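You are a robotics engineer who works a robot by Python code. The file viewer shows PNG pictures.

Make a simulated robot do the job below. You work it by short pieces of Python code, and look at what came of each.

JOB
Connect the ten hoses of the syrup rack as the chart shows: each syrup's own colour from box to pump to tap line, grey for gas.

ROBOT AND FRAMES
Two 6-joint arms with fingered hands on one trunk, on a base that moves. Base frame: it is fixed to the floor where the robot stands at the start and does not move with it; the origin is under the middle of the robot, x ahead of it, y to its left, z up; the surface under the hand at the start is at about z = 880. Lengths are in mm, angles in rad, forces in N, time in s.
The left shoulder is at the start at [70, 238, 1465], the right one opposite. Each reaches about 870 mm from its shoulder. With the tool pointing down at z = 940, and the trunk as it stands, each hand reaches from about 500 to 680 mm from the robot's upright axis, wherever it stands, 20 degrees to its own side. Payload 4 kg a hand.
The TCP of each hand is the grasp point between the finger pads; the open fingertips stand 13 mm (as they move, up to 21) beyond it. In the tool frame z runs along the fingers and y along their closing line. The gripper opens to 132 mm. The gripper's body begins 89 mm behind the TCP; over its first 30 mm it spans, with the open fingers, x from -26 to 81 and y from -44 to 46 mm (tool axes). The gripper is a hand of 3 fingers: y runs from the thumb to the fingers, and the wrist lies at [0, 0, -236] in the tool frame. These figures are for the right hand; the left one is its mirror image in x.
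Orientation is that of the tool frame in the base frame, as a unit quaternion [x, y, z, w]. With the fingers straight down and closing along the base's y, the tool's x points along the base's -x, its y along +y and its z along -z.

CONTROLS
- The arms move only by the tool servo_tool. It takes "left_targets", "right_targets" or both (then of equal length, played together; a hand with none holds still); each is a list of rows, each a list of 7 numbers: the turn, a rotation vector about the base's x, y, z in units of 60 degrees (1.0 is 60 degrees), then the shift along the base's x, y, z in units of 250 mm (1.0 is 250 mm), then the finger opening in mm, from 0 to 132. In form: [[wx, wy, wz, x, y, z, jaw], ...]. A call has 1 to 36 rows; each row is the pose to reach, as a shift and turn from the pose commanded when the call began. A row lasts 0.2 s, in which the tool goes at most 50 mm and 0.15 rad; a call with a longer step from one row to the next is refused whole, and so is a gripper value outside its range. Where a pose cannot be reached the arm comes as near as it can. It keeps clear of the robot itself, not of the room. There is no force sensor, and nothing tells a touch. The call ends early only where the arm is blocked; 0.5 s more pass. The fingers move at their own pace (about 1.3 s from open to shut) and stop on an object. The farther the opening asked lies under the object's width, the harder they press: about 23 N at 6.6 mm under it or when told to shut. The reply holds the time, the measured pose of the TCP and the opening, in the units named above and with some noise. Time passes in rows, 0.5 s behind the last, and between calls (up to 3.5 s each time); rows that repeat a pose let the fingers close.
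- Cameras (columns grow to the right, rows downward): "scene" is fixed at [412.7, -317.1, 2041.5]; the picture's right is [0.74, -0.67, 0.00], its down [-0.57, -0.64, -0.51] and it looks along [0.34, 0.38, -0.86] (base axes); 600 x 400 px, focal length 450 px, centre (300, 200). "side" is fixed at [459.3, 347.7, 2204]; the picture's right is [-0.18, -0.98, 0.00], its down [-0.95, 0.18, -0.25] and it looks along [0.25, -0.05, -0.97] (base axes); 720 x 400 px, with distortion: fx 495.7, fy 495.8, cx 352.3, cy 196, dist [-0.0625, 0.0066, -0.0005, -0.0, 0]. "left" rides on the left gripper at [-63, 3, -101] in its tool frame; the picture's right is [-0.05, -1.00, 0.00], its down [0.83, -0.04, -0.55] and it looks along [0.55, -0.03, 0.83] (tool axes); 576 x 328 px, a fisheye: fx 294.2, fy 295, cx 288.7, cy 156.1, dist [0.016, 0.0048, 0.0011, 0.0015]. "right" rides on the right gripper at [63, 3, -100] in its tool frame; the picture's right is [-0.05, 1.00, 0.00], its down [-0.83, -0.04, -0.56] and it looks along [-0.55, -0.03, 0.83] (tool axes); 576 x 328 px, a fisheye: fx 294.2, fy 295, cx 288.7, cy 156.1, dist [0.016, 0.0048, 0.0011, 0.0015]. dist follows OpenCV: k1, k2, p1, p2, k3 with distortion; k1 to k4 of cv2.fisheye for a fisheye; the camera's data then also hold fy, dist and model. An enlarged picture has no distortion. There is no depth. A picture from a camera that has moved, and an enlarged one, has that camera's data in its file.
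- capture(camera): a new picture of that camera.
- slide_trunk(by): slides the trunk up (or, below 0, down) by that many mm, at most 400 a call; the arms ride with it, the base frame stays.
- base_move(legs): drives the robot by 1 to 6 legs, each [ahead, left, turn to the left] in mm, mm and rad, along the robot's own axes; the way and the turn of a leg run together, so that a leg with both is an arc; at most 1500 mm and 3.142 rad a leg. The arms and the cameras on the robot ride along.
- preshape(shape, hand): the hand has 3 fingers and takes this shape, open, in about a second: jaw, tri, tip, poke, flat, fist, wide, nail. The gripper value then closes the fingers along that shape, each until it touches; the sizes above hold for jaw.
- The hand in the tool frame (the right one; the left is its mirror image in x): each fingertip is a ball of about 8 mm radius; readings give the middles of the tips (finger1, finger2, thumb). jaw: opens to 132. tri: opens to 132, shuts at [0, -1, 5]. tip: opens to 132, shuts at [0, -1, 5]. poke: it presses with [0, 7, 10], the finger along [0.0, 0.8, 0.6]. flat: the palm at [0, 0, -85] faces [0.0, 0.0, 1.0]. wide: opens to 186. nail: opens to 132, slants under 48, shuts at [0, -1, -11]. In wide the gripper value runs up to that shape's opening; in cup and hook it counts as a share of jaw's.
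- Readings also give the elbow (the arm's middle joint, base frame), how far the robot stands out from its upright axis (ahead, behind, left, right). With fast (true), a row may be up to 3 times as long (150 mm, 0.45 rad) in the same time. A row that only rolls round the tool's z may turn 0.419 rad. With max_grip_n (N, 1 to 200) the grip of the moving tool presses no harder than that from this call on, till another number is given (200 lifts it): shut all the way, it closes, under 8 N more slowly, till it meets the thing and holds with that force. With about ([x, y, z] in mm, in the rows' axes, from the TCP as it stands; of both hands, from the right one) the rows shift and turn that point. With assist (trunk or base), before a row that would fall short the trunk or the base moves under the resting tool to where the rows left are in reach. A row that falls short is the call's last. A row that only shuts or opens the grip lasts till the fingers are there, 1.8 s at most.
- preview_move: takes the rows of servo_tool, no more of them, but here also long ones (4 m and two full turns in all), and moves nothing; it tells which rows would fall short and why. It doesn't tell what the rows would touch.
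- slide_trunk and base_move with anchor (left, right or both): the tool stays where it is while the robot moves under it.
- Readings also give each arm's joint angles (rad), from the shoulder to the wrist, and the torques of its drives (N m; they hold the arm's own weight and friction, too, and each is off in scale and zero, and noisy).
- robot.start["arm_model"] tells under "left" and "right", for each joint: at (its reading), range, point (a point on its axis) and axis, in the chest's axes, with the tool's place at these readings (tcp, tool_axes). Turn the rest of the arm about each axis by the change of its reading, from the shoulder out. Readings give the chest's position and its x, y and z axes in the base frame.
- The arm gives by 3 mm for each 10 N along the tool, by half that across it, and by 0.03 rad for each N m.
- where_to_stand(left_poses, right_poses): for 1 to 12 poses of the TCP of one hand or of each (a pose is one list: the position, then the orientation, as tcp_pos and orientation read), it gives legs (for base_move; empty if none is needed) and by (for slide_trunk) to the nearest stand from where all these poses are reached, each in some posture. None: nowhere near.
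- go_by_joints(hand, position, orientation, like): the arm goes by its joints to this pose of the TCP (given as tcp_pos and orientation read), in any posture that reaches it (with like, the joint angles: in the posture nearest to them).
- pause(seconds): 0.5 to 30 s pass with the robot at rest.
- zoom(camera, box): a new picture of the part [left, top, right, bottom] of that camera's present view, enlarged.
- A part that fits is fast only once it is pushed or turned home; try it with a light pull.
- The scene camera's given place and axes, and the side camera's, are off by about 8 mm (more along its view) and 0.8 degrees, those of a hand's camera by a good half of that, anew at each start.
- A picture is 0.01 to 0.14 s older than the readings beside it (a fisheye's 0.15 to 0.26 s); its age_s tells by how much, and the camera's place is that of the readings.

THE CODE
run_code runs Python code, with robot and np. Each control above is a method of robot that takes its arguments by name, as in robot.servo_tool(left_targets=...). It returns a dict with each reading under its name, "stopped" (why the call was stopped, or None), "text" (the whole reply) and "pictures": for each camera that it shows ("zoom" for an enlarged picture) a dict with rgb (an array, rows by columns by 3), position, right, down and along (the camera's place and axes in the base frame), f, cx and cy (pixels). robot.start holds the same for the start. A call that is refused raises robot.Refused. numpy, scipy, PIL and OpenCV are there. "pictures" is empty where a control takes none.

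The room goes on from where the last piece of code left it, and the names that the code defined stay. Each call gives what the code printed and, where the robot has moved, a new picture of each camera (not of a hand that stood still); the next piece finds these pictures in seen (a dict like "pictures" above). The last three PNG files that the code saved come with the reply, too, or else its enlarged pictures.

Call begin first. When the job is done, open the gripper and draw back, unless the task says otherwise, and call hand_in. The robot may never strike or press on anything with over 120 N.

Request:
begin()

```text
The code runs in /workdir/runs/start0.
clock: 0.0
left_tcp_pos: [498.3, 360.6, 984.9]
left_orientation: [0.0, 1.0, -0.001, -0.001]
left_finger_gap: 132.1
left_shape: jaw
left_fingertips: [[-11.6, 74.1, 4.9], [11.9, 73.1, 5.2], [0.2, -74.9, 4.2]]
left_joint angles: [0.278, 0.335, 0.0, 1.513, 0.33, -1.792, 1.552]
left_joint torques: [11.11, 5.4, 0.22, 5.43, 0.03, 0.02, 0.05]
left_elbow: [182.7, 342.1, 1179.7]
right_tcp_pos: [616.9, -84.0, 1156.9]
right_orientation: [0.0, 1.0, 0.001, -0.001]
right_finger_gap: 131.8
right_shape: jaw
right_fingertips: [[11.6, 74.2, 5.0], [-11.6, 74.2, 5.1], [0.3, -75.2, 4.2]]
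right_joint angles: [0.853, -0.325, 0.0, 1.147, -0.236, -2.014, -1.424]
right_joint torques: [17.62, -4.3, 0.22, 6.13, 0.16, -0.03, -0.02]
right_elbow: [317.1, -136.1, 1284.9]
trunk travel left (down, up): [-910.0, 30.0]
robot x, y, heading: [-1.2, 0.7, 0.001]
stands out: [659.0, 235.0, 443.0, 306.0]
chest position: [4.0, 0.8, 1463.7]
chest axes: [[1.0, 0.0, -0.003], [0.0, 1.0, -0.0009], [0.003, 0.0009, 1.0]]
at 0 s; pictures: scene, right, left, side
```

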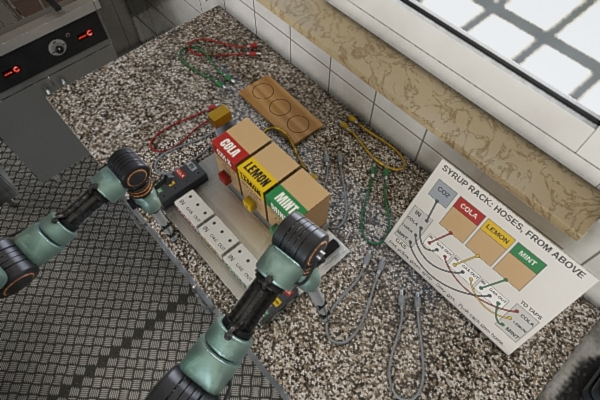

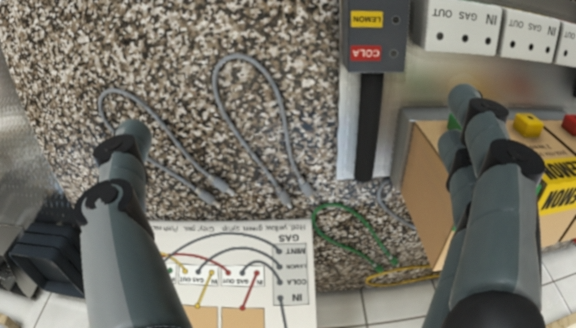

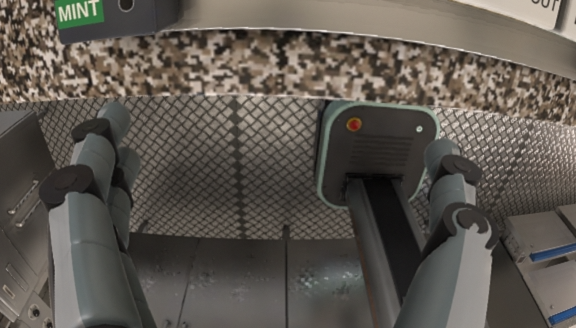

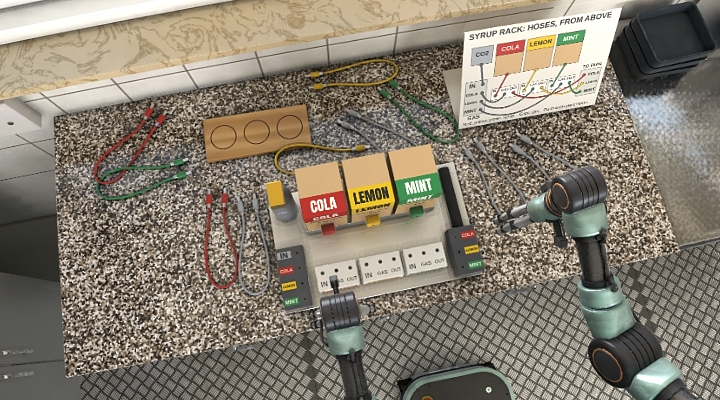

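```python
import json
from PIL import Image
print(robot.start.keys())
print(json.dumps(robot.start['arm_model'],default=lambda o:o.tolist()))
for k,v in robot.start['pictures'].items():
    print(k,{a:b for a,b in v.items() if a!='rgb'})
r=robot.zoom(camera='side',box=[450,0,630,135]); print({a:b for a,b in r['pictures']['zoom'].items() if a!='rgb'}, r['pictures']['zoom']['rgb'].shape)
r=robot.zoom(camera='scene',box=[380,150,600,360])
r=robot.zoom(camera='side',box=[255,135,495,320])
```

```text
dict_keys(['stopped', 'text', 'clock', 'left_tcp_pos', 'left_orientation', 'left_finger_gap', 'left_shape', 'left_fingertips', 'left_joint angles', 'left_joint torques', 'left_elbow', 'right_tcp_pos', 'right_orientation', 'right_finger_gap', 'right_shape', 'right_fingertips', 'right_joint angles', 'right_joint torques', 'right_elbow', 'trunk travel left (down, up)', 'robot x, y, heading', 'stands out', 'chest position', 'chest axes', 'pictures', 'arm_model'])
{"left": {"at": [0.27821, 0.33528, 0.0, 1.51372, 0.33074, -1.79315, 1.55142], "range": [[-1.15192, 2.96706], [-0.40143, 2.56563], [0.0, 0.0], [0.03491, 2.51327], [-2.86234, 2.86234], [-2.00713, 2.00713], [-3.00197, 3.00197]], "point": [[65.6, 166.5, 0.8], [65.6, 236.3, 0.9], [90.8, 268.0, -86.4], [178.4, 342.1, -281.5], [282.9, 353.8, -286.4], [491.8, 357.8, -238.0], [492.1, 357.8, -293.0]], "axis": [[0.0, -1.0, -0.0009], [0.9607, -0.0003, 0.2775], [0.0, 0.0, 0.0], [0.0913, -0.944, -0.317], [-0.9741, -0.0186, -0.2253], [0.0192, -0.9998, -0.0007], [-0.0048, -0.0008, 1.0]], "slides": [false, false, false, false, false, false, false], "tcp": [493.0, 358.0, -474.4], "tool_axes": [[-1.0, 0.0001, -0.0048], [0.0001, 1.0, 0.0008], [0.0048, 0.0008, -1.0]]}, "right": {"at": [0.85294, -0.32498, 0.0, 1.14755, -0.2351, -2.01428, -1.42489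], "range": [[-1.15192, 2.96706], [-0.40143, 2.56563], [0.0, 0.0], [0.03491, 2.51327], [-2.86234, 2.86234], [-2.00713, 2.00713], [-3.00197, 3.00197]], "point": [[65.6, -169.2, 0.5], [65.6, -239.0, 0.4], [134.4, -208.3, -59.3], [314.6, -136.5, -176.0], [416.1, -114.6, -158.5], [607.4, -86.5, -65.5], [607.6, -86.5, -120.5]], "axis": [[0.0, -1.0, -0.0009], [-0.6555, 0.0007, -0.7552], [0.0, 0.0, 0.0], [0.2412, -0.9474, -0.2102], [0.8916, 0.1308, 0.4335], [0.1453, -0.9894, -0.0004], [0.0047, 0.0011, -1.0]], "slides": [false, false, false, false, false, false, false], "tcp": [608.5, -86.3, -301.8], "tool_axes": [[-1.0, 0.0001, -0.0047], [0.0001, 1.0, 0.0011], [0.0047, 0.0011, -1.0]]}}
scene {'position': array([ 412.7, -317.1, 2041.5]), 'right': array([ 0.7431, -0.6691,  0.    ]), 'down': array([-0.5737, -0.6372, -0.5147]), 'along': array([ 0.3444,  0.3825, -0.8574]), 'f': 450.2, 'cx': 300.0, 'cy': 200.0, 'age_s': 0.085}
right {'position': array([ 553.5,  -81.7, 1258.1]), 'right': array([5.250e-02, 9.986e-01, 8.000e-04]), 'down': array([ 0.831 , -0.0442,  0.5546]), 'along': array([ 0.5538, -0.0285, -0.8322]), 'f': 294.2, 'cx': 288.7, 'cy': 156.1, 'fy': 295.0, 'dist': array([0.016 , 0.0048, 0.0011, 0.0015]), 'model': 'fisheye', 'age_s': 0.235}
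left {'position': array([ 563.2,  362.5, 1085.3]), 'right': array([ 5.190e-02, -9.987e-01,  1.000e-04]), 'down': array([-0.8303, -0.0431,  0.5557]), 'along': array([-0.5549, -0.0289, -0.8314]), 'f': 294.2, 'cx': 288.7, 'cy': 156.1, 'fy': 295.0, 'dist': array([0.016 , 0.0048, 0.0011, 0.0015]), 'model': 'fisheye', 'age_s': 0.212}
side {'position': array([ 459.3,  347.7, 2204. ]), 'right': array([-0.1822, -0.9833,  0.    ]), 'down': array([-0.9517,  0.1764, -0.2514]), 'along': array([ 0.2472, -0.0458, -0.9679]), 'f': 495.7, 'cx': 352.3, 'cy': 196.0, 'fy': 495.8, 'dist': array([-0.0625,  0.0066, -0.0005, -0.    ,  0.    ]), 'model': 'radial', 'age_s': 0.107}
{'position': array([ 459.3,  347.7, 2204. ]), 'right': array([-0.1822, -0.9833,  0.    ]), 'down': array([-0.9517,  0.1764, -0.2514]), 'along': array([ 0.2472, -0.0458, -0.9679]), 'f': 1405.5, 'cx': -184.6, 'cy': 572.0, 'age_s': 0.107} (399, 720, 3)
at 0 s; pictures: 002_zoom.png, 003_zoom.png, 004_zoom.png
```

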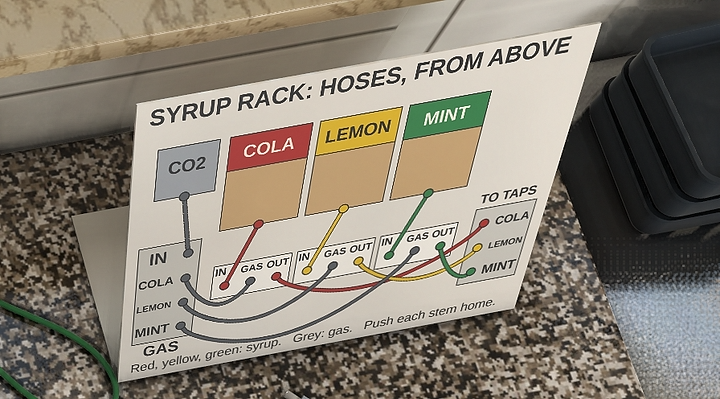

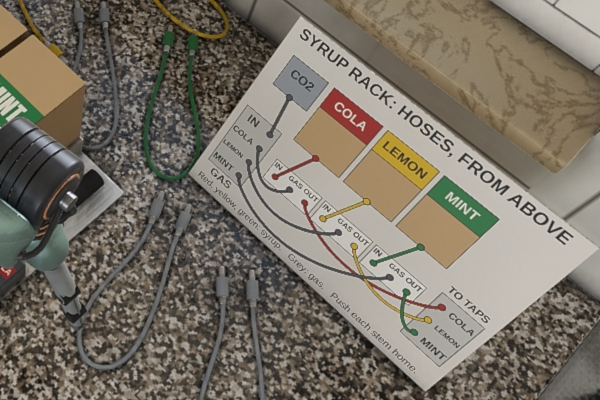

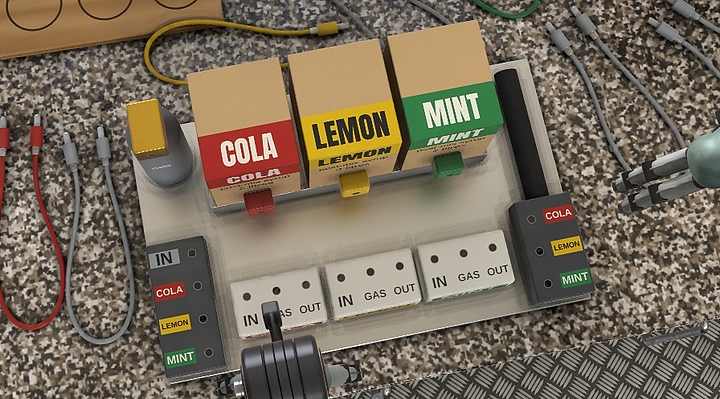

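```python
r=robot.zoom(camera='side',box=[80,90,290,310])
r=robot.zoom(camera='side',box=[270,45,480,185])
r=robot.zoom(camera='scene',box=[150,90,330,270])
```

```text
at 0 s; pictures: 005_zoom.png, 006_zoom.png, 007_zoom.png
```

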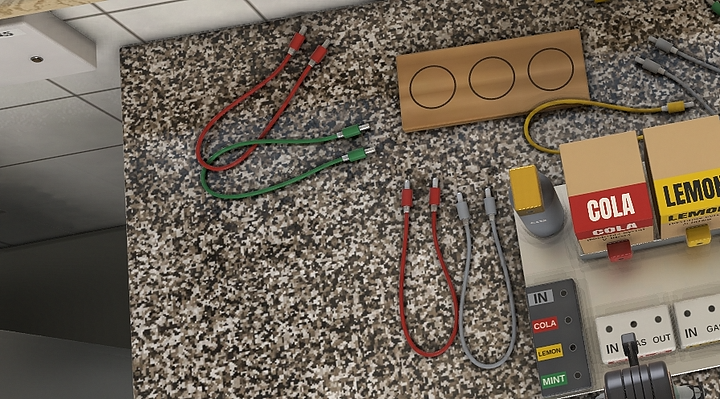

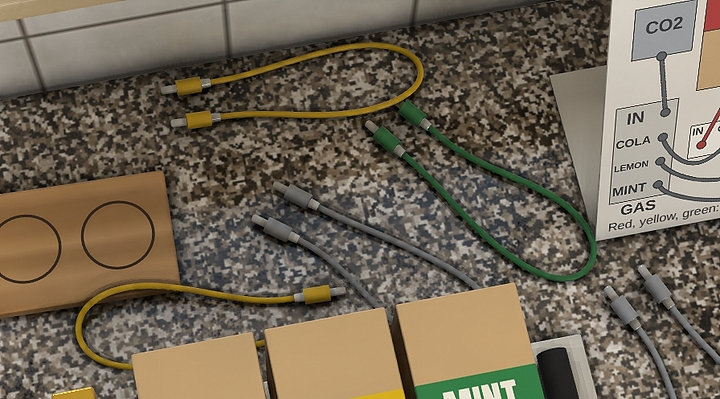

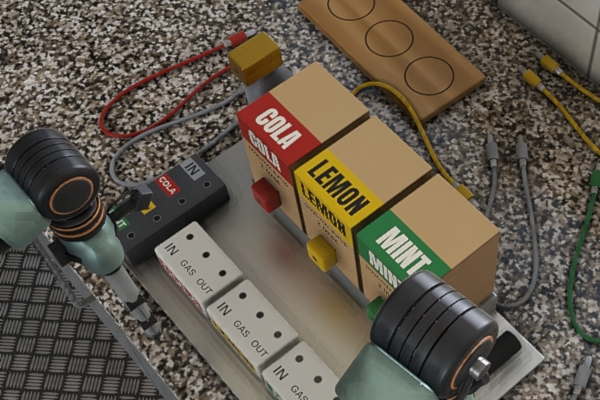

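```python
lib = r'''
import numpy as np, cv2
from PIL import Image, ImageDraw
from scipy.spatial.transform import Rotation as Rot
np.set_printoptions(precision=1,suppress=True,linewidth=150)
def ray(p,u,v):
    fy=p.get('fy',p['f'])
    m=p.get('model',None)
    K=np.array([[p['f'],0,p['cx']],[0,fy,p['cy']],[0,0,1.]])
    if m=='fisheye':
        x,y=(u-p['cx'])/p['f'],(v-p['cy'])/fy
        td=np.hypot(x,y); k=p['dist']; t=td
        for i in range(20): t=td/(1+k[0]*t**2+k[1]*t**4+k[2]*t**6+k[3]*t**8)
        s=np.sin(t)/max(td,1e-9); c=np.array([x*s,y*s,np.cos(t)])
    elif m=='radial':
        x,y=cv2.undistortPoints(np.array([[[u,v]]],float),K,np.array(p['dist'],float))[0,0]; c=np.array([x,y,1])
    else: c=np.array([(u-p['cx'])/p['f'],(v-p['cy'])/fy,1])
    d=c[0]*np.array(p['right'])+c[1]*np.array(p['down'])+c[2]*np.array(p['along'])
    return np.array(p['position'],float),d/np.linalg.norm(d)
def onz(p,u,v,z):
    o,d=ray(p,u,v); return o+d*(z-o[2])/d[2]
def proj(p,X):
    X=np.array(X,float)-p['position']
    c=np.array([X@p['right'],X@p['down'],X@p['along']])
    fy=p.get('fy',p['f']); m=p.get('model',None)
    if m=='fisheye':
        r=np.hypot(c[0],c[1]); t=np.arctan2(r,c[2]); k=p['dist']
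        td=t*(1+k[0]*t**2+k[1]*t**4+k[2]*t**6+k[3]*t**8); x,y=c[:2]*td/max(r,1e-9)
    elif m=='radial':
        x,y=c[:2]/c[2]; k=p['dist']; r2=x*x+y*y; s=1+k[0]*r2+k[1]*r2*r2+k[4]*r2**3
        x,y=x*s+2*k[2]*x*y+k[3]*(r2+2*x*x), y*s+k[2]*(r2+2*y*y)+2*k[3]*x*y
    else: x,y=c[:2]/c[2]
    return np.array([p['f']*x+p['cx'],fy*y+p['cy']])
def tri(rays):
    A=np.zeros((3,3));b=np.zeros(3)
    for o,d in rays:
        M=np.eye(3)-np.outer(d,d);A+=M;b+=M@o
    X=np.linalg.solve(A,b)
    return X,[round(float(np.linalg.norm(np.cross(X-o,d))),2) for o,d in rays]
def unit(v):
    v=np.array(v,float); return v/np.linalg.norm(v)
'''
open('lib.py','w').write(lib); exec(lib)
S=robot.start['pictures']['side']; C=robot.start['pictures']['scene']
Z1=robot.zoom(camera='side',box=[255,135,495,320])['pictures']['zoom']
Z2=robot.zoom(camera='scene',box=[150,90,330,270])['pictures']['zoom']
for n,a,b in [('colaIN',(246,297),(190,238)),('colaGAS',(275,291),(205,255)),('colaOUT',(304,286),(221,273)),('lemIN',(341,278),(244,297)),('lemGAS',(371,272),(261,316)),('lemOUT',(401,266),(278,335)),('mintIN',(434,259),(301,361)),('mintGAS',(463,253),(318,380)),('gasIN',(191,253),(208,185)),('gasCOLA',(197,286),(187,200)),('lembox',(356,190),(316,258)),('colabox',(260,210),(262,201))]:
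    print(n,*tri([ray(Z1,*a),ray(Z2,*b)]))
for n,uv in dict(red1a=(209,198),red1b=(224,198),red1loop=(221,288),g1a=(240,206),g1b=(256,205),g1loop=(253,294),red2a=(149,112),red2b=(160,119),gr2a=(179,162),gr2b=(181,175),y1a=(317,74),y1b=(319,86),y2a=(360,147),g2a=(352,113),g2b=(342,124),gr1a=(392,83),gr1b=(385,94),g3a=(468,154),g3b=(481,148),g4a=(516,149),g4b=(526,140),
  cL=(66,375),cfarL=(54,117),cR=(680,245),wall=(350,55)).items():
    print(n,onz(S,*uv,885))
```

```text
colaIN [613.7 398.2 931.2] [16.5, 16.5]
colaGAS [613.6 363.  933. ] [15.86, 15.86]
colaOUT [613.2 327.8 932.7] [15.95, 15.95]
lemIN [615.  282.3 929.3] [16.01, 16.01]
lemGAS [614.8 245.7 931.1] [15.57, 15.57]
lemOUT [614.4 209.2 934.3] [15.07, 15.07]
mintIN [616.2 167.2 924.7] [14.69, 14.69]
mintGAS [615.7 131.9 929.3] [14.03, 14.03]
gasIN [679.9 454.9 925.1] [17.64, 17.64]
gasCOLA [641.8 453.3 926.7] [20.49, 20.49]
lembox [708.7 246.7 965.5] [14.22, 14.22]
colabox [709.1 363.1 960.2] [16.63, 16.63]
red1a [862.6 675.3 885. ]
red1b [855.  634.2 885. ]
red1loop [612.6 671.8 885. ]
g1a [824.4 593.4 885. ]
g1b [819.2 549.7 885. ]
g1loop [582.1 590.4 885. ]
red2a [1152.4  821.5  885. ]
red2b [1124.1  791.1  885. ]
gr2a [982.6 748.1 885. ]
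gr2b [943.3 746.  885. ]
y1a [1180.5  319.9  885. ]
y1b [1140.9  320.5  885. ]
y2a [932.7 237.9 885. ]
g2a [1039.   241.2  885. ]
g2b [1010.7  275.5  885. ]
gr1a [1111.5  108.4  885. ]
gr1b [1080.5  135.7  885. ]
g3a [857.  -58.1 885. ]
g3b [867.8 -98.9 885. ]
g4a [ 846.9 -196.9  885. ]
g4b [ 868.2 -232.8  885. ]
cL [ 461.  1099.6  885. ]
cfarL [1191.8 1104.5  885. ]
cR [ 494.1 -577.3  885. ]
wall [1224.7  212.8  885. ]
at 0 s; pictures: 008_zoom.png, 009_zoom.png
```

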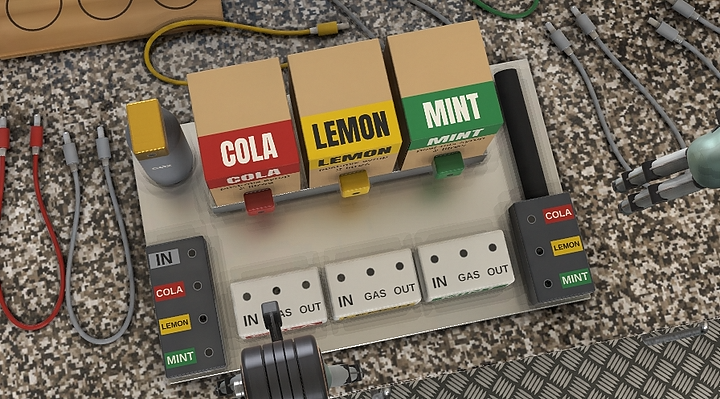

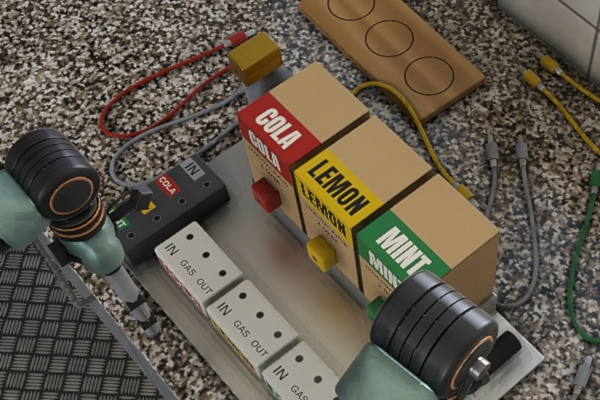

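```python
import time
lib2 = r'''
AM=robot.start['arm_model']
def fk(h,q,full=False):
    m=AM[h]; R=np.eye(3); t=np.zeros(3); pts=[]; axs=[]
    for i in range(7):
        a=np.array(m['axis'][i],float); p=np.array(m['point'][i],float)
        pts.append(R@p+t); axs.append(R@a)
        if i==2: continue
        Ri=Rot.from_rotvec(unit(a)*(q[i]-m['at'][i])).as_matrix()
        t=R@(p-Ri@p)+t; R=R@Ri
    P=R@np.array(m['tcp'])+t; T=R@np.array(m['tool_axes']).T
    return (P,T,pts,axs) if full else (P,T)
def ik(h,P,T,q0,iters=60):
    # P,T in chest axes
    lo,hi=np.array(AM[h]['range']).T; q=np.array(q0,float)
    for it in range(iters):
        p,t,pts,axs=fk(h,q,True)
        e=np.r_[(P-p)/300,Rot.from_matrix(T@t.T).as_rotvec()]
        if np.linalg.norm(e)<1e-4: break
        J=np.array([np.r_[np.cross(axs[i],p-pts[i])/300,axs[i]] for i in range(7)]).T
        dq=J.T@np.linalg.solve(J@J.T+1e-3*np.eye(6),e); n=np.abs(dq).max()
        if n>0.4: dq*=0.4/n
        q=np.clip(q+dq,lo,hi)
    return q,np.linalg.norm(e[:3])*300,np.linalg.norm(e[3:])
ST={'r':robot.start}
CMD={}
def upd(r):
    if 'left_tcp_pos' in r: ST['r']=r
    return r
def pose(h,r=None):
    r=r or ST['r']
    return np.array(r[h+'_tcp_pos'],float),Rot.from_quat(r[h+'_orientation']).as_matrix()
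def show(h=None):
    r=ST['r']
    for k in ([h] if h else ['left','right']):
        P,T=pose(k)
        print(k,'P',P,'x',np.round(T[:,0],3).tolist(),'z',np.round(T[:,2],3).tolist(),'gap',r[k+'_finger_gap'],'q',np.round(r[k+'_joint angles'],2).tolist())
    print('base',r['robot x, y, heading'],'chest',r['chest position'],'t',r['clock'],'stopped',r.get('stopped'))
'''
open('lib2.py','w').write(lib2); exec(lib2)
for h in ['left','right']:
    P,T=fk(h,robot.start[h+'_joint angles']); print(P+robot.start['chest position'],T.round(2).tolist())
    P,T=fk(h,np.zeros(7)); print(P,T.round(2).tolist(), np.array(fk(h,np.zeros(7),True)[2]))
for pos in ([1160,320,890],[1130,800,890],[930,240,890]):
    r=robot.where_to_stand(left_poses=[pos+[0,1,0,0]]); print(r['text'])
r=robot.preview_move(left_targets=[[0,0,0,0,0,0.5,132],[0,0,1.5,0,0,0.5,132],[0,0,2.9,0,0,0.5,132]]); print(r['text'])
```

```text
[497.  358.9 989. ] [[-1.0, -0.0, 0.01], [-0.0, 1.0, 0.0], [-0.01, 0.0, -1.0]]
[  68.3  237.1 -871.5] [[-0.0, 1.0, 0.0], [1.0, -0.0, 0.0], [0.0, 0.0, -1.0]] [[  65.6  166.5    0.8]
 [  65.6  236.3    0.9]
 [  65.9  236.3  -95.3]
 [  96.5  236.7 -319.6]
 [  66.9  236.7 -420.6]
 [  67.6  236.9 -635.1]
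 [  67.8  236.9 -690.1]]
[ 612.5  -85.7 1161.8] [[-1.0, 0.0, 0.0], [0.0, 1.0, 0.0], [-0.0, 0.0, -1.0]]
[  68.  -238.3 -871.9] [[0.0, 1.0, 0.0], [1.0, -0.0, 0.0], [0.0, 0.0, -1.0]] [[  65.6 -169.2    0.5]
 [  65.6 -239.     0.4]
 [  65.9 -239.   -95.7]
 [  96.5 -238.7 -320. ]
 [  66.8 -238.7 -421. ]
 [  67.4 -238.4 -635.6]
 [  67.5 -238.4 -690.6]]
legs: None
by: None
legs: None
by: None
legs: [[150.0, 225.0, 0.0], [0.0, 0.0, -1.047]]
by: -200.0
left hand would fall short: row 1, 2, 3 (row 1: joint 5 at its end (1 is at the shoulder); short by 41.0 mm and 0.0 rad; no clear posture reaches the last pose from here; it does with the base 100.0 mm ahead and 0.0 to the left; it does with the tool turned by [0.157, -0.209, 0.0] rad about the base axes; with assist the robot looks for a place from which the rows are in reach)
left fingertips at the last pose, as now bent (base frame): [[478.0, 287.0, 1107.0], [502.0, 284.0, 1107.0], [506.0, 433.0, 1108.0]]
at 0 s; pictures: scene, side
```

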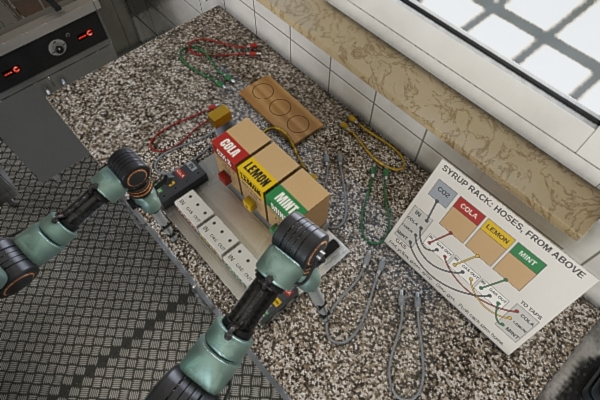

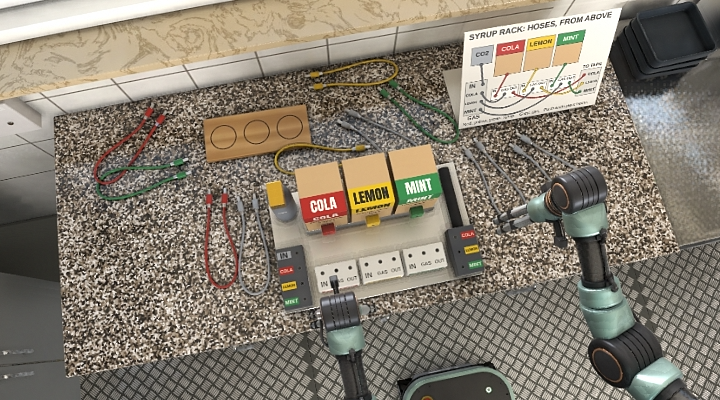

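```python
A=[]
for i in range(6):
    r=upd(robot.pause(seconds=0.5)); A.append(r['right_tcp_pos']+list(np.array(r['right_orientation'])*1000)+r['robot x, y, heading']+r['chest position']+list(r['right_joint torques']))
A=np.array(A); print(np.round(A.mean(0),2).tolist()); print(np.round(A.std(0),2).tolist())
lib3 = r'''
GAP={'left':132,'right':132}
def rows_for(P0,T0,wps,gap,step=40,rstep=0.12):
    rows=[];Pa,Ta=P0,T0
    for w in wps:
        Pb,Tb=np.array(w[0],float),w[1]
        if Tb is None: Tb=Ta
        g=w[2] if len(w)>2 else gap
        rv=Rot.from_matrix(Tb@Ta.T).as_rotvec()
        n=int(max(1,np.ceil(np.linalg.norm(Pb-Pa)/step),np.ceil(np.linalg.norm(rv)/rstep)))
        for i in range(1,n+1):
            s=i/n; P=Pa+(Pb-Pa)*s; T=Rot.from_rotvec(rv*s).as_matrix()@Ta
            rows.append((P,T,g))
        Pa,Ta=Pb,Tb
    return rows
def enc(P0,T0,rows):
    return [list(map(float,np.r_[Rot.from_matrix(T@T0.T).as_rotvec()/(np.pi/3),(P-P0)/250,g])) for P,T,g in rows]
def path(h,wps,gap=None,step=40,rstep=0.12,quiet=False,**kw):
    if gap is None: gap=GAP[h]
    P0,T0=pose(h); rows=rows_for(P0,T0,wps,gap,step,rstep)
    while rows:
        k=0
        while k<min(36,len(rows)) and np.linalg.norm(Rot.from_matrix(rows[k][1]@T0.T).as_rotvec())<2.8: k+=1
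        ch,rows=rows[:k],rows[k:]
        r=upd(robot.servo_tool(**{h+'_targets':enc(P0,T0,ch)},**kw))
        P0,T0,GAP[h]=ch[-1]
        P,T=pose(h); e=np.linalg.norm(P-P0); er=np.linalg.norm(Rot.from_matrix(T@T0.T).as_rotvec())
        if r['stopped'] or e>6 or er>0.05:
            print('!!',h,'stopped',r['stopped'],'err',P-P0,round(er,3)); print([l for l in r['text'].split('\n') if not l.startswith(('left_','right_','chest','robot x','stands','trunk travel','clock'))])
            r['bad']=True
            return r
    return r
def goto(h,P,T=None,gap=None,**kw): return path(h,[(P,T)],gap,**kw)
def rel(h,d,rv=(0,0,0),gap=None,**kw):
    P,T=pose(h); return path(h,[(P+np.array(d,float),Rot.from_rotvec(rv).as_matrix()@T)],gap,**kw)
def prev(h,wps):
    P0,T0=pose(h); rows=rows_for(P0,T0,wps,GAP[h],120,0.4)
    r=robot.preview_move(**{h+'_targets':enc(P0,T0,rows[:36])}); print(r['text'].split('\n')[0]); return r
def Rz(a): return Rot.from_rotvec([0,0,np.radians(a)]).as_matrix()
def Ry(a): return Rot.from_rotvec([0,np.radians(a),0]).as_matrix()
def Rx(a): return Rot.from_rotvec([np.radians(a),0,0]).as_matrix()
DOWN=np.diag([-1.,1,-1])
def TT(h,yaw=0,tilt=0,roll=0):
    # camera on the robot's side at yaw 0; tilt>0: fingers point ahead
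    T=DOWN if h=='right' else Rz(180)@DOWN
    return Rz(yaw)@Ry(-tilt)@T@Rz(roll)
def quat(T): return Rot.from_matrix(T).as_quat().tolist()
def chest():
    r=ST['r']; return np.array(r['chest position']),np.array(r['chest axes']).T
def iks(h,P,T,c=None,yaw=None,n=12):
    C,A=chest()
    if c is not None: C=np.array(c,float)
    if yaw is not None: A=Rz(yaw)
    lo,hi=np.array(AM[h]['range']).T; out=[]; rng=np.random.default_rng(0)
    for i in range(n):
        q0=ST['r'][h+'_joint angles'] if i==0 else lo+(hi-lo)*rng.random(7)
        q,e,er=ik(h,A.T@(np.array(P)-C),A.T@T,q0)
        if e<1 and er<0.01 and not any(np.abs(q-o).max()<0.05 for o in out): out.append(q)
    return out
'''
open('lib3.py','w').write(lib3); exec(lib3)
prev('right',[([450,-250,1100],TT('right',0,20))])
print([np.round(q,2).tolist() for q in iks('right',[450,-250,1100],TT('right',0,20))])
print([np.round(q,2).tolist() for q in iks('right',[330,-330,950],TT('right',0,10))])
print([np.round(q,2).tolist() for q in iks('left',[500,400,1100],TT('left',0,20))])
```

```text
[617.1, -84.38, 1156.92, 0.0, 1000.0, 0.0, -1.0, -1.2, 0.7, 0.0, 4.0, 0.72, 1463.7, 17.29, -4.16, 0.36, 6.0, 0.12, 0.0, -0.05]
[0.06, 0.04, 0.04, 0.0, 0.0, 0.0, 0.0, 0.0, 0.0, 0.0, 0.06, 0.04, 0.0, 0.32, 0.38, 0.08, 0.33, 0.03, 0.02, 0.04]
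right hand would fall short: row 1, 2, 3 (row 1: joint 5 at its end (1 is at the shoulder); short by 76.0 mm and 0.105 rad; another posture of the arm reaches the last pose; with assist the robot looks for a place from which the rows are in reach)
[[0.02, 0.08, 0.0, 2.24, 0.08, -1.91, -1.52]]
[[-0.43, 0.51, 0.0, 2.1, 0.42, -1.44, -1.32], [-0.43, 0.51, 0.0, 2.1, -2.72, 1.44, 1.82]]
[[0.09, 0.76, 0.0, 1.93, 0.73, -1.58, -1.33], [-0.86, 2.38, 0.0, 1.93, -1.93, 0.26, 2.78], [0.09, 0.76, 0.0, 1.93, -2.42, 1.58, 1.82]]
at 3 s; pictures: scene, side
```

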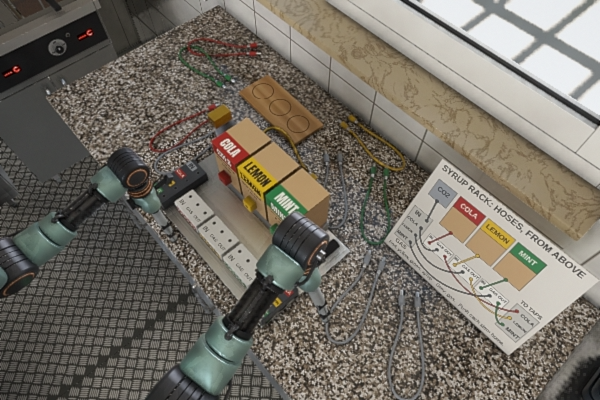

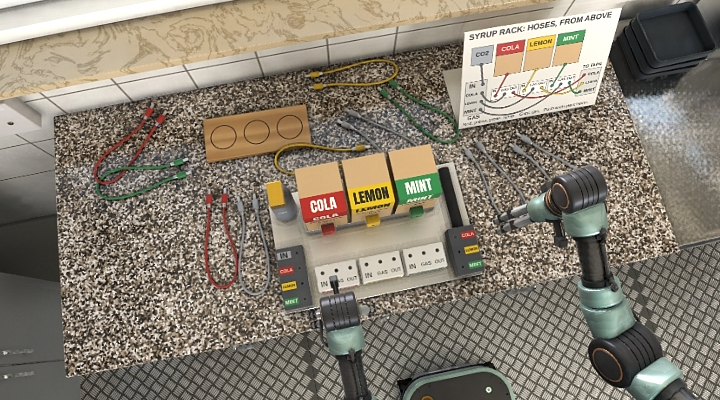

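```python
w=[([600,-150,1080],TT('right',0,15)),([450,-300,1000],TT('right',0,15)),([340,-330,950],TT('right',0,15))]
prev('right',w)
r=path('right',w); show('right')
```

```text
right hand would fall short: row 1, 2, 3, 4, 5 (row 1: the arm would meet the robot's body; short by 73.0 mm and 0.192 rad; another posture of the arm reaches the last pose; with assist the robot looks for a place from which the rows are in reach)
!! right stopped None err [268.3 222.5 184.6] 0.176
["right hand out of reach, approached as far as the arm can: row 2 (row 2: the arm would meet the robot's body; short by 35.0 mm and 0.087 rad)", "right joints allow a turn about the tool's z of: [4.363, -1.396]"]
right P [ 608.3 -107.5 1134.6] x [-0.996, 0.0, -0.086] z [0.086, 0.004, -0.996] gap 131.8 q [0.71, -0.3, 0.0, 1.33, -0.26, -1.96, -1.49]
base [-1.2, 0.7, 0.001] chest [3.9, 0.8, 1463.7] t 4.5 stopped None
at 5 s; pictures: scene, right, side
```

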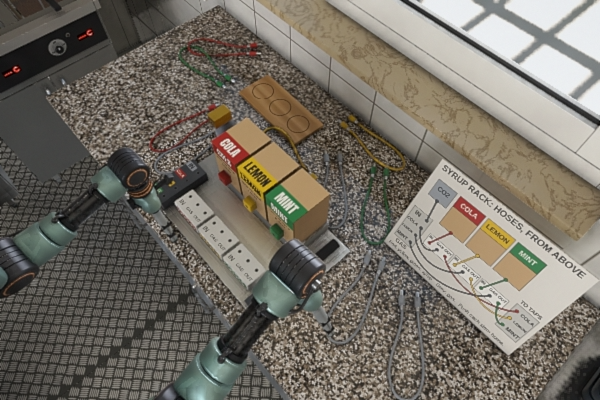

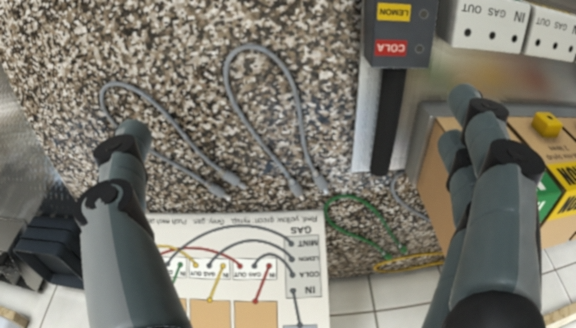

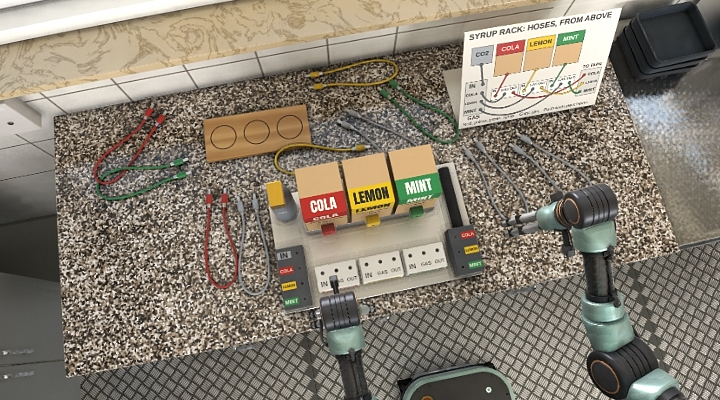

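```python
lib4 = r'''
def ok(h,wps):
    P0,T0=pose(h); rows=rows_for(P0,T0,wps,GAP[h],60,0.2)
    r=robot.preview_move(**{h+'_targets':enc(P0,T0,rows[:36])}); t=r['text'].split('\n')[0]
    if 'short' in t: print('PREVIEW:',t); return False
    return True
def go(h,wps,**kw):
    if not ok(h,wps): raise RuntimeError('preview fails')
    r=path(h,wps,**kw)
    if r.get('bad'): raise RuntimeError('move fell short')
    return r
def save(name,img,scale=1):
    im=Image.fromarray(np.asarray(img).astype(np.uint8))
    if scale!=1: im=im.resize((int(im.width*scale),int(im.height*scale)),Image.LANCZOS)
    im.save(name)
def cap(c):
    return robot.capture(camera=c)['pictures'][c]
def zm(c,box):
    return robot.zoom(camera=c,box=[float(b) for b in box])['pictures']['zoom']
'''
open('lib4.py','w').write(lib4); exec(lib4)
w=[([610,-260,1130],TT('right',0,5)),([450,-320,1000],TT('right',0,15)),([340,-330,950],TT('right',0,15))]
r=go('right',w); show('right')
```

```text
right P [ 341.  -331.4  951.9] x [-0.967, -0.002, -0.256] z [0.256, -0.004, -0.967] gap 131.8 q [-0.47, 0.53, 0.0, 2.11, 0.39, -1.33, -1.3]
base [-1.2, 0.7, 0.001] chest [1.7, -1.3, 1464.1] t 8.3 stopped None
at 8 s; pictures: scene, right, side
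```

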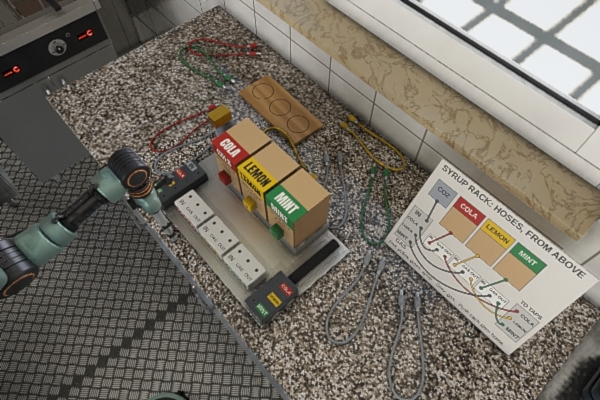

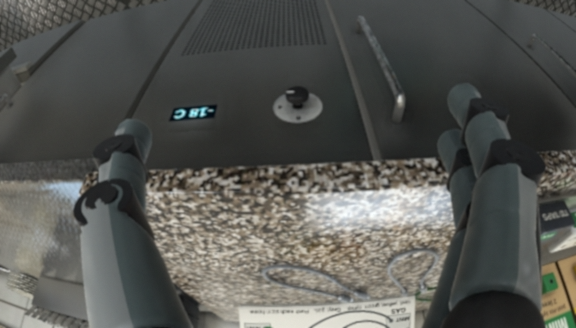

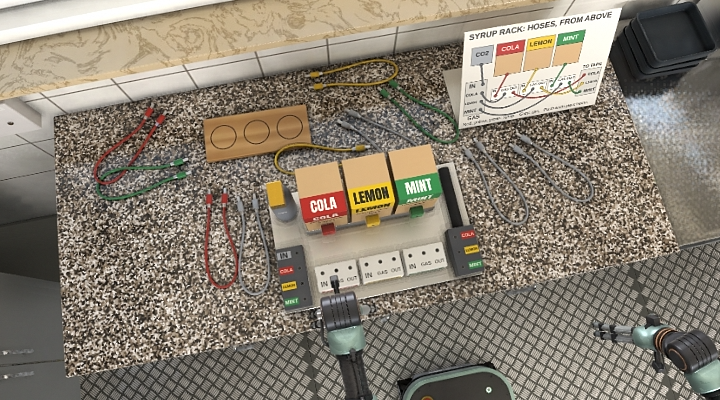

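```python
r=go('right',[([450,-320,1020],TT('right',0,15))])
ims=[]
for sh in ['jaw','tri','tip','nail']:
    r=upd(robot.preshape(shape=sh,hand='right')); print(sh,r['right_finger_gap'],r['right_fingertips'])
    for g in [50,30,16,0]:
        r=upd(robot.servo_tool(right_targets=[[0,0,0,0,0,0,g]])); print('   ',g,r['right_finger_gap'],r['right_fingertips'])
        if g==16: ims.append(r['pictures']['right']['rgb'])
GAP['right']=0
save('a.png',np.vstack([np.hstack(ims[:2]),np.hstack(ims[2:])]))
S=cap('side'); 
for uv in [(450,372),(400,392),(495,366),(520,395)]: print([onz(S,*uv,z) for z in (150,300)])
```

```text
jaw 131.8 [[11.6, 74.2, 5.0], [-11.6, 74.2, 5.1], [0.3, -75.2, 4.2]]
    50 48.8 [[12.0, 31.8, 5.2], [-12.0, 31.8, 4.9], [-0.8, -34.5, 4.3]]
    30 29.3 [[11.7, 20.9, 4.8], [-13.0, 21.0, 5.0], [-0.3, -22.2, 2.8]]
    16 15.7 [[11.6, 14.7, 4.6], [-12.0, 14.4, 5.1], [0.0, -16.1, 3.4]]
Traceback (most recent call last):
  File "code8", line 8, in <module>
    if g==16: ims.append(r['pictures']['right']['rgb'])
                         ~~~~~~~~~~~~~^^^^^^^^^
KeyError: 'right'
at 16 s; pictures: scene, right, side
```

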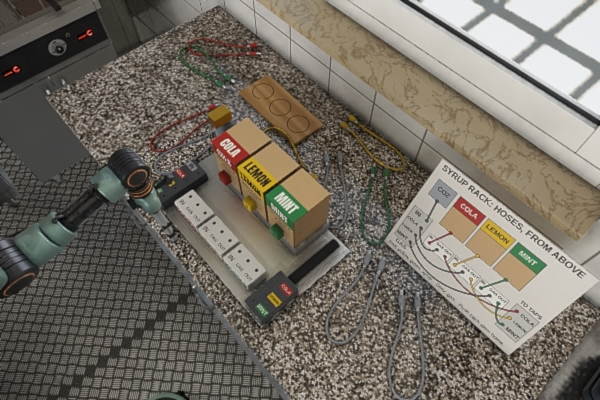

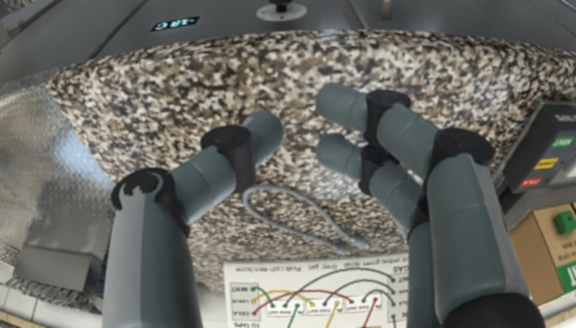

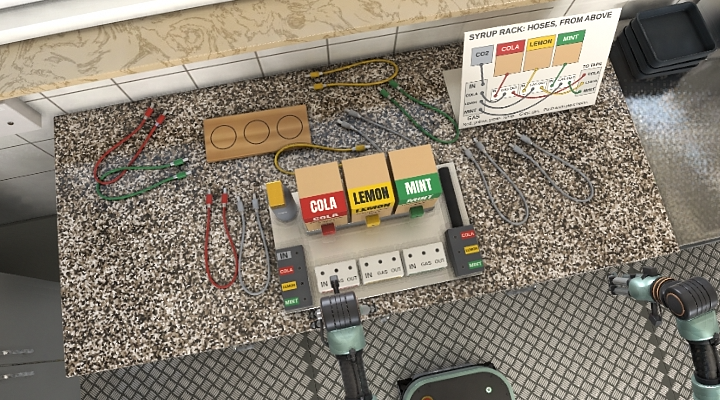

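```python
ims=[];ims2=[]
for sh in ['jaw','tri','tip','nail']:
    r=upd(robot.preshape(shape=sh,hand='right')); print(sh,r['right_finger_gap'],r['right_fingertips'])
    for g in [50,30,16,0]:
        r=upd(robot.servo_tool(right_targets=[[0,0,0,0,0,0,g]])); print('   ',g,r['right_finger_gap'],r['right_fingertips'])
        if g==16: ims.append(cap('right')['rgb']); ims2.append(zm('side',[595,255,715,325])['rgb'])
GAP['right']=0
save('a.png',np.vstack([np.hstack(ims[:2]),np.hstack(ims[2:])]))
save('b.png',np.vstack([np.hstack(ims2[:2]),np.hstack(ims2[2:])]),0.8)
S=cap('side'); 
for uv in [(450,372),(400,392),(495,366),(520,395)]: print([onz(S,*uv,z) for z in (150,300)])
```

```text
jaw 104.4 [[12.1, 63.0, 6.9], [-11.8, 62.5, 5.6], [-0.7, -65.8, 5.1]]
    50 43.8 [[12.8, 28.1, 4.3], [-11.7, 28.5, 4.4], [0.2, -30.2, 2.8]]
    30 30.3 [[12.1, 23.5, 4.7], [-12.2, 23.0, 5.4], [0.3, -22.4, 2.4]]
    16 15.5 [[11.7, 13.9, 5.3], [-12.4, 13.7, 5.2], [-0.5, -15.5, 3.0]]
    0 0.0 [[12.1, 1.9, 4.0], [-11.9, 1.5, 2.6], [-0.1, -2.0, 1.2]]
tri 122.4 [[12.3, 65.9, 8.1], [-12.3, 71.3, 5.3], [-0.8, -70.4, 5.6]]
    50 47.7 [[11.9, 32.0, 4.6], [-11.9, 32.1, 4.3], [-0.1, -33.0, 3.5]]
    30 27.6 [[11.3, 19.9, 4.0], [-12.6, 19.7, 3.9], [-0.5, -19.7, 3.3]]
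    16 14.7 [[12.2, 13.7, 5.5], [-12.1, 13.8, 4.9], [0.0, -14.3, 3.1]]
    0 0.0 [[12.0, 5.4, 5.4], [-12.7, 5.1, 4.4], [-0.4, -4.2, 3.6]]
tip 132.1 [[12.4, 67.8, 7.7], [-12.2, 68.7, 8.1], [-0.4, -70.8, 6.8]]
    50 49.1 [[11.6, 31.9, 4.5], [-11.8, 30.8, 5.2], [-0.2, -33.3, 3.7]]
    30 27.7 [[11.6, 19.8, 4.2], [-11.3, 21.7, 4.3], [-0.3, -20.3, 3.1]]
    16 15.9 [[11.5, 13.5, 4.3], [-12.0, 13.8, 4.5], [0.3, -12.5, 1.8]]
    0 0.0 [[11.2, 1.9, 4.2], [-12.0, 3.6, 4.0], [0.1, -0.9, 2.0]]
nail 131.3 [[11.6, 64.8, 7.5], [-12.5, 65.6, 7.8], [0.1, -68.7, 7.9]]
    50 50.7 [[12.1, 32.1, -8.1], [-11.9, 32.4, -9.3], [0.0, -34.1, -8.6]]
    30 28.9 [[12.2, 22.0, -11.6], [-12.5, 22.4, -11.1], [1.2, -23.2, -12.1]]
    16 15.9 [[11.9, 16.0, -10.7], [-11.7, 16.2, -10.4], [0.0, -16.9, -12.1]]
    0 0.1 [[11.9, 3.5, -10.7], [-11.4, 3.2, -10.8], [0.0, -6.5, -12.9]]
[array([205.6,   1.4, 150. ]), array([224.2,  26.7, 300. ])]
[array([169.1, 211.3, 150. ]), array([190.3, 221.3, 300. ])]
[array([ 193.4, -180.3,  150. ]), array([ 212.8, -141.8,  300. ])]
[array([  66.8, -251.5,  150. ]), array([  95.5, -207.8,  300. ])]
at 44 s; pictures: scene, right, side, a.png, b.png
```

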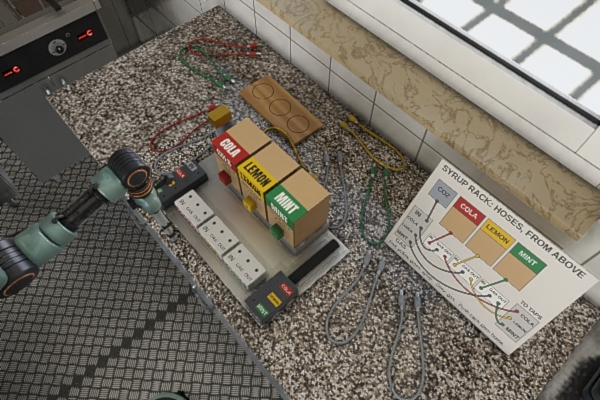

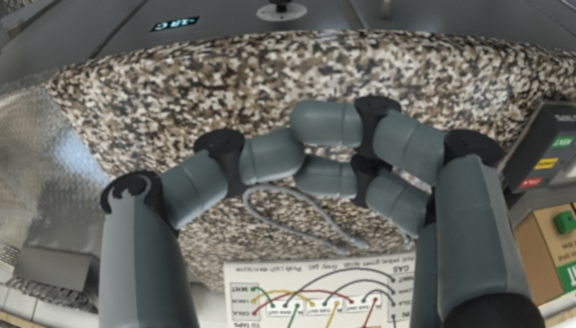

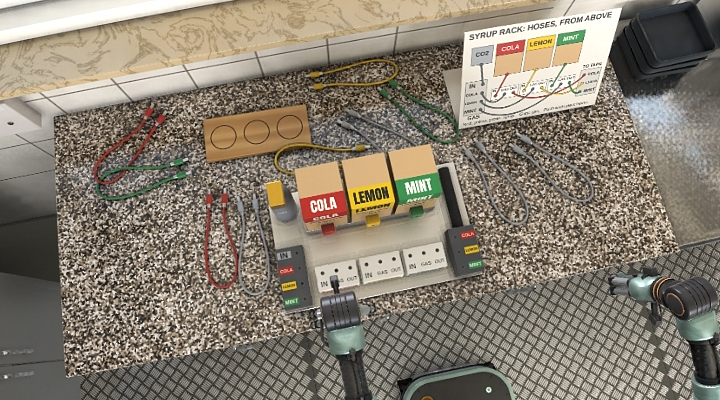

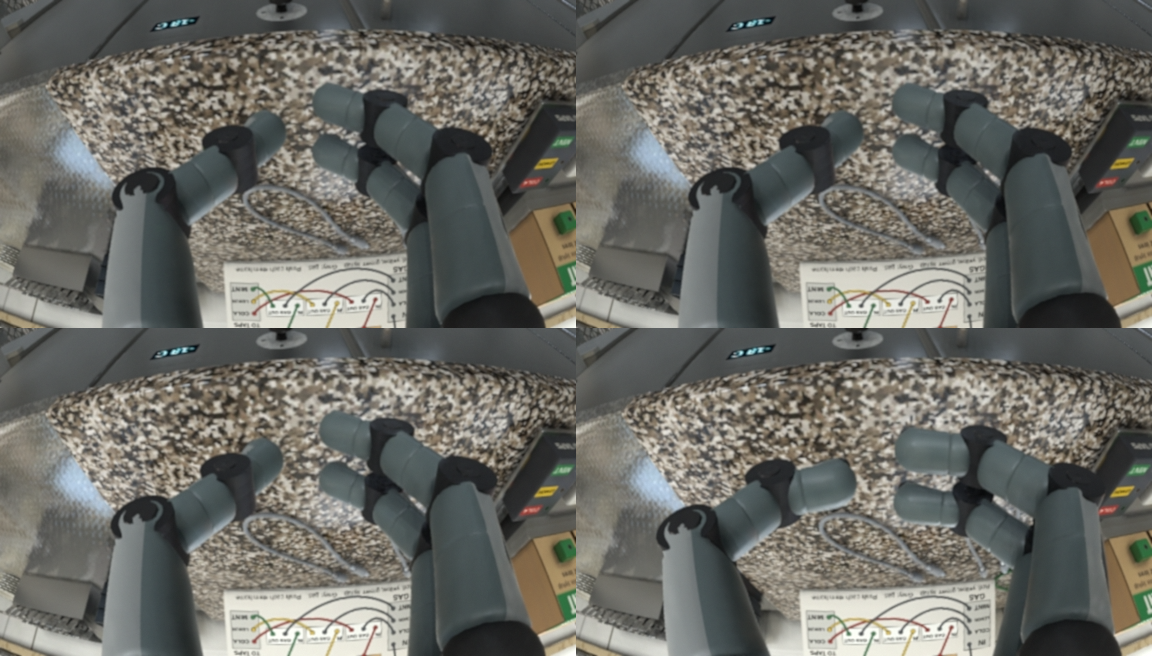

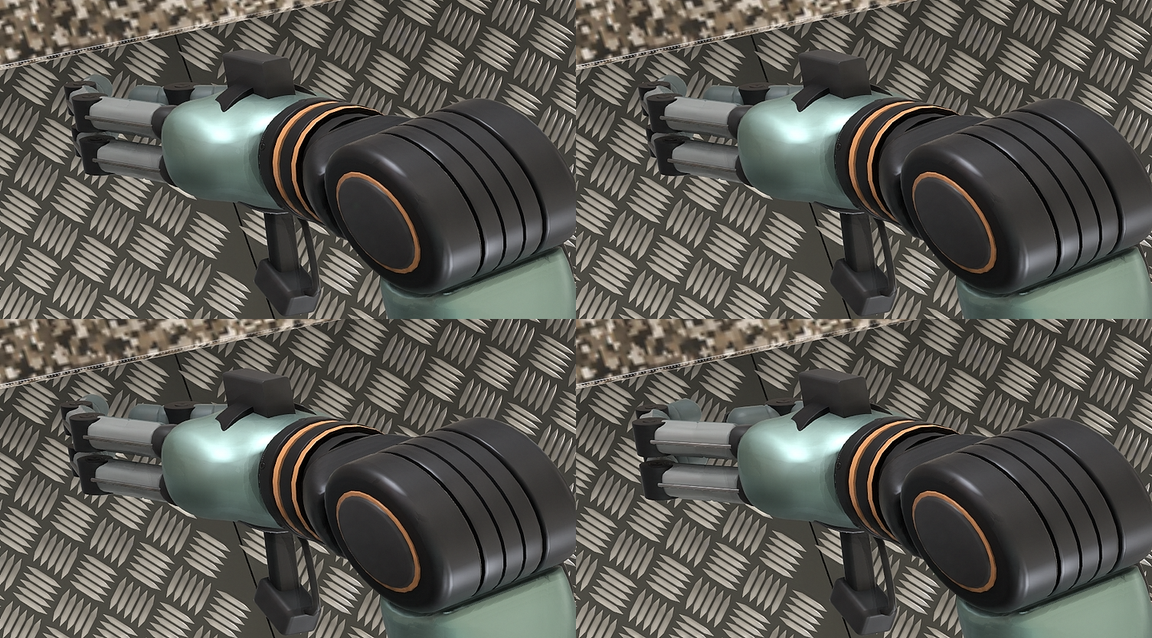

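```python
pc=cap('right'); P,T=pose('right')
def totool(p,P,T):
    q=dict(p); q['position']=T.T@(p['position']-P)
    for k in ('right','down','along'): q[k]=T.T@p[k]
    return q
ct=totool(pc,P,T); print({k:np.round(ct[k],4).tolist() for k in ('position','right','down','along')})
def onx(p,u,v,x):
    o,d=ray(p,u,v); return o+d*(x-o[0])/d[0]
print('f1 tip',onx(ct,330,100,12),'DIP',onx(ct,385,102,21),'PIP',onx(ct,460,148,22),'th tip',onx(ct,268,127,0),'DIP',onx(ct,228,140,9),'PIP',onx(ct,143,187,10))
print('nail f1 DIP',onx(ct,405,110,21),'PIP',onx(ct,490,150,22),'DIP',onx(ct,195,145,9),'PIP',onx(ct,118,195,10))
r=upd(robot.preshape(shape='jaw',hand='right')); GAP['right']=132
r=go('right',[([650,-220,1020],TT('right',0,20)),([790,-200,960],TT('right',0,30))]); show('right')
pc=cap('right'); print(proj(pc,[847,-197,888]),proj(pc,[868,-233,888]))
```

```text
{'position': [62.5315, 2.5306, -99.5324], 'right': [-0.0505, 0.9988, -0.001], 'down': [-0.8319, -0.0427, -0.5532], 'along': [-0.5526, -0.0272, 0.833]}
f1 tip [12.  18.2 19.6] DIP [21.  35.3 -4.5] PIP [ 22.   47.9 -38. ] th tip [  0.  -10.   19.5] DIP [  9.  -22.7  -6.3] PIP [ 10.  -45.8 -34.3]
nail f1 DIP [ 21.   40.5 -11.4] PIP [ 22.   57.6 -39.7] DIP [  9.  -35.1  -8.7] PIP [ 10.  -53.6 -38.2]
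PREVIEW: right hand would fall short: row 7 (row 7: the arm is stretched; short by 38.0 mm and 0.052 rad; the last pose is in reach with the trunk moved by -100.0 mm; with assist the robot looks for a place from which the rows are in reach)
Traceback (most recent call last):
  File "code10", line 13, in <module>
    r=go('right',[([650,-220,1020],TT('right',0,20)),([790,-200,960],TT('right',0,30))]); show('right')
RuntimeError: preview fails
at 44 s; pictures: scene, right, side
```

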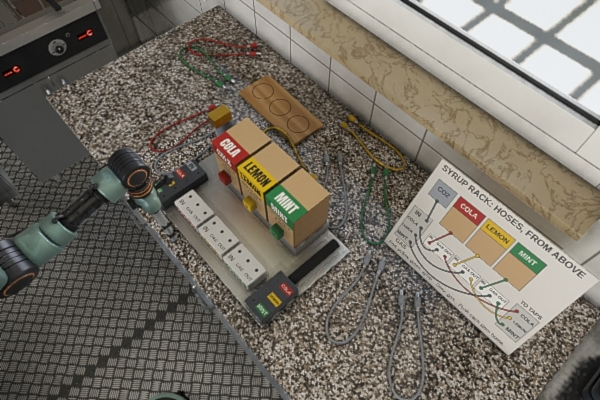

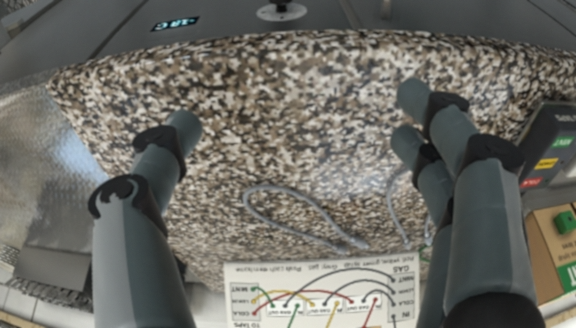

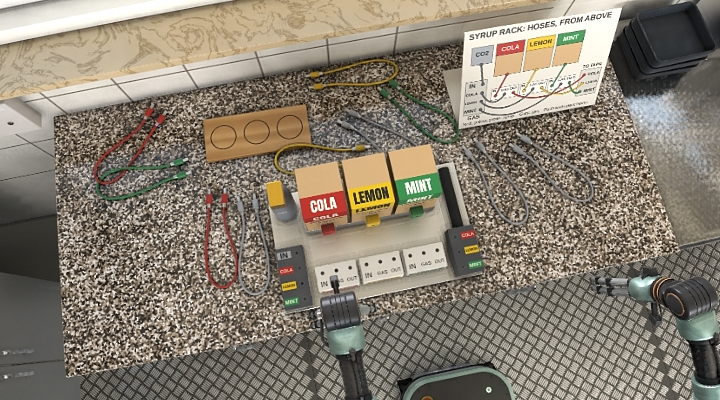

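```python
P,T=pose('left')
w=[([470,380,1020],Ry(-20)@T),([470,380,1050],Ry(-30)@Rz(-90)@T),([470,380,1100],TT('left',0,40))]
r=go('left',w); show('left')
r=go('right',[([470,-330,1100],TT('right',0,40))])
r=upd(robot.base_move(legs=[[0,245,0]])); 
r=upd(robot.slide_trunk(by=-100)); show(); print(r['stands out'])
```

```text
PREVIEW: left hand would fall short: row 18 (row 18: joint 5 at its end (1 is at the shoulder); short by 6.0 mm and 3.822 rad; another posture of the arm reaches the last pose; with assist the robot looks for a place from which the rows are in reach)
Traceback (most recent call last):
  File "code11", line 4, in <module>
    r=go('left',w); show('left')
RuntimeError: preview fails
at 44 s; pictures: scene, side
```

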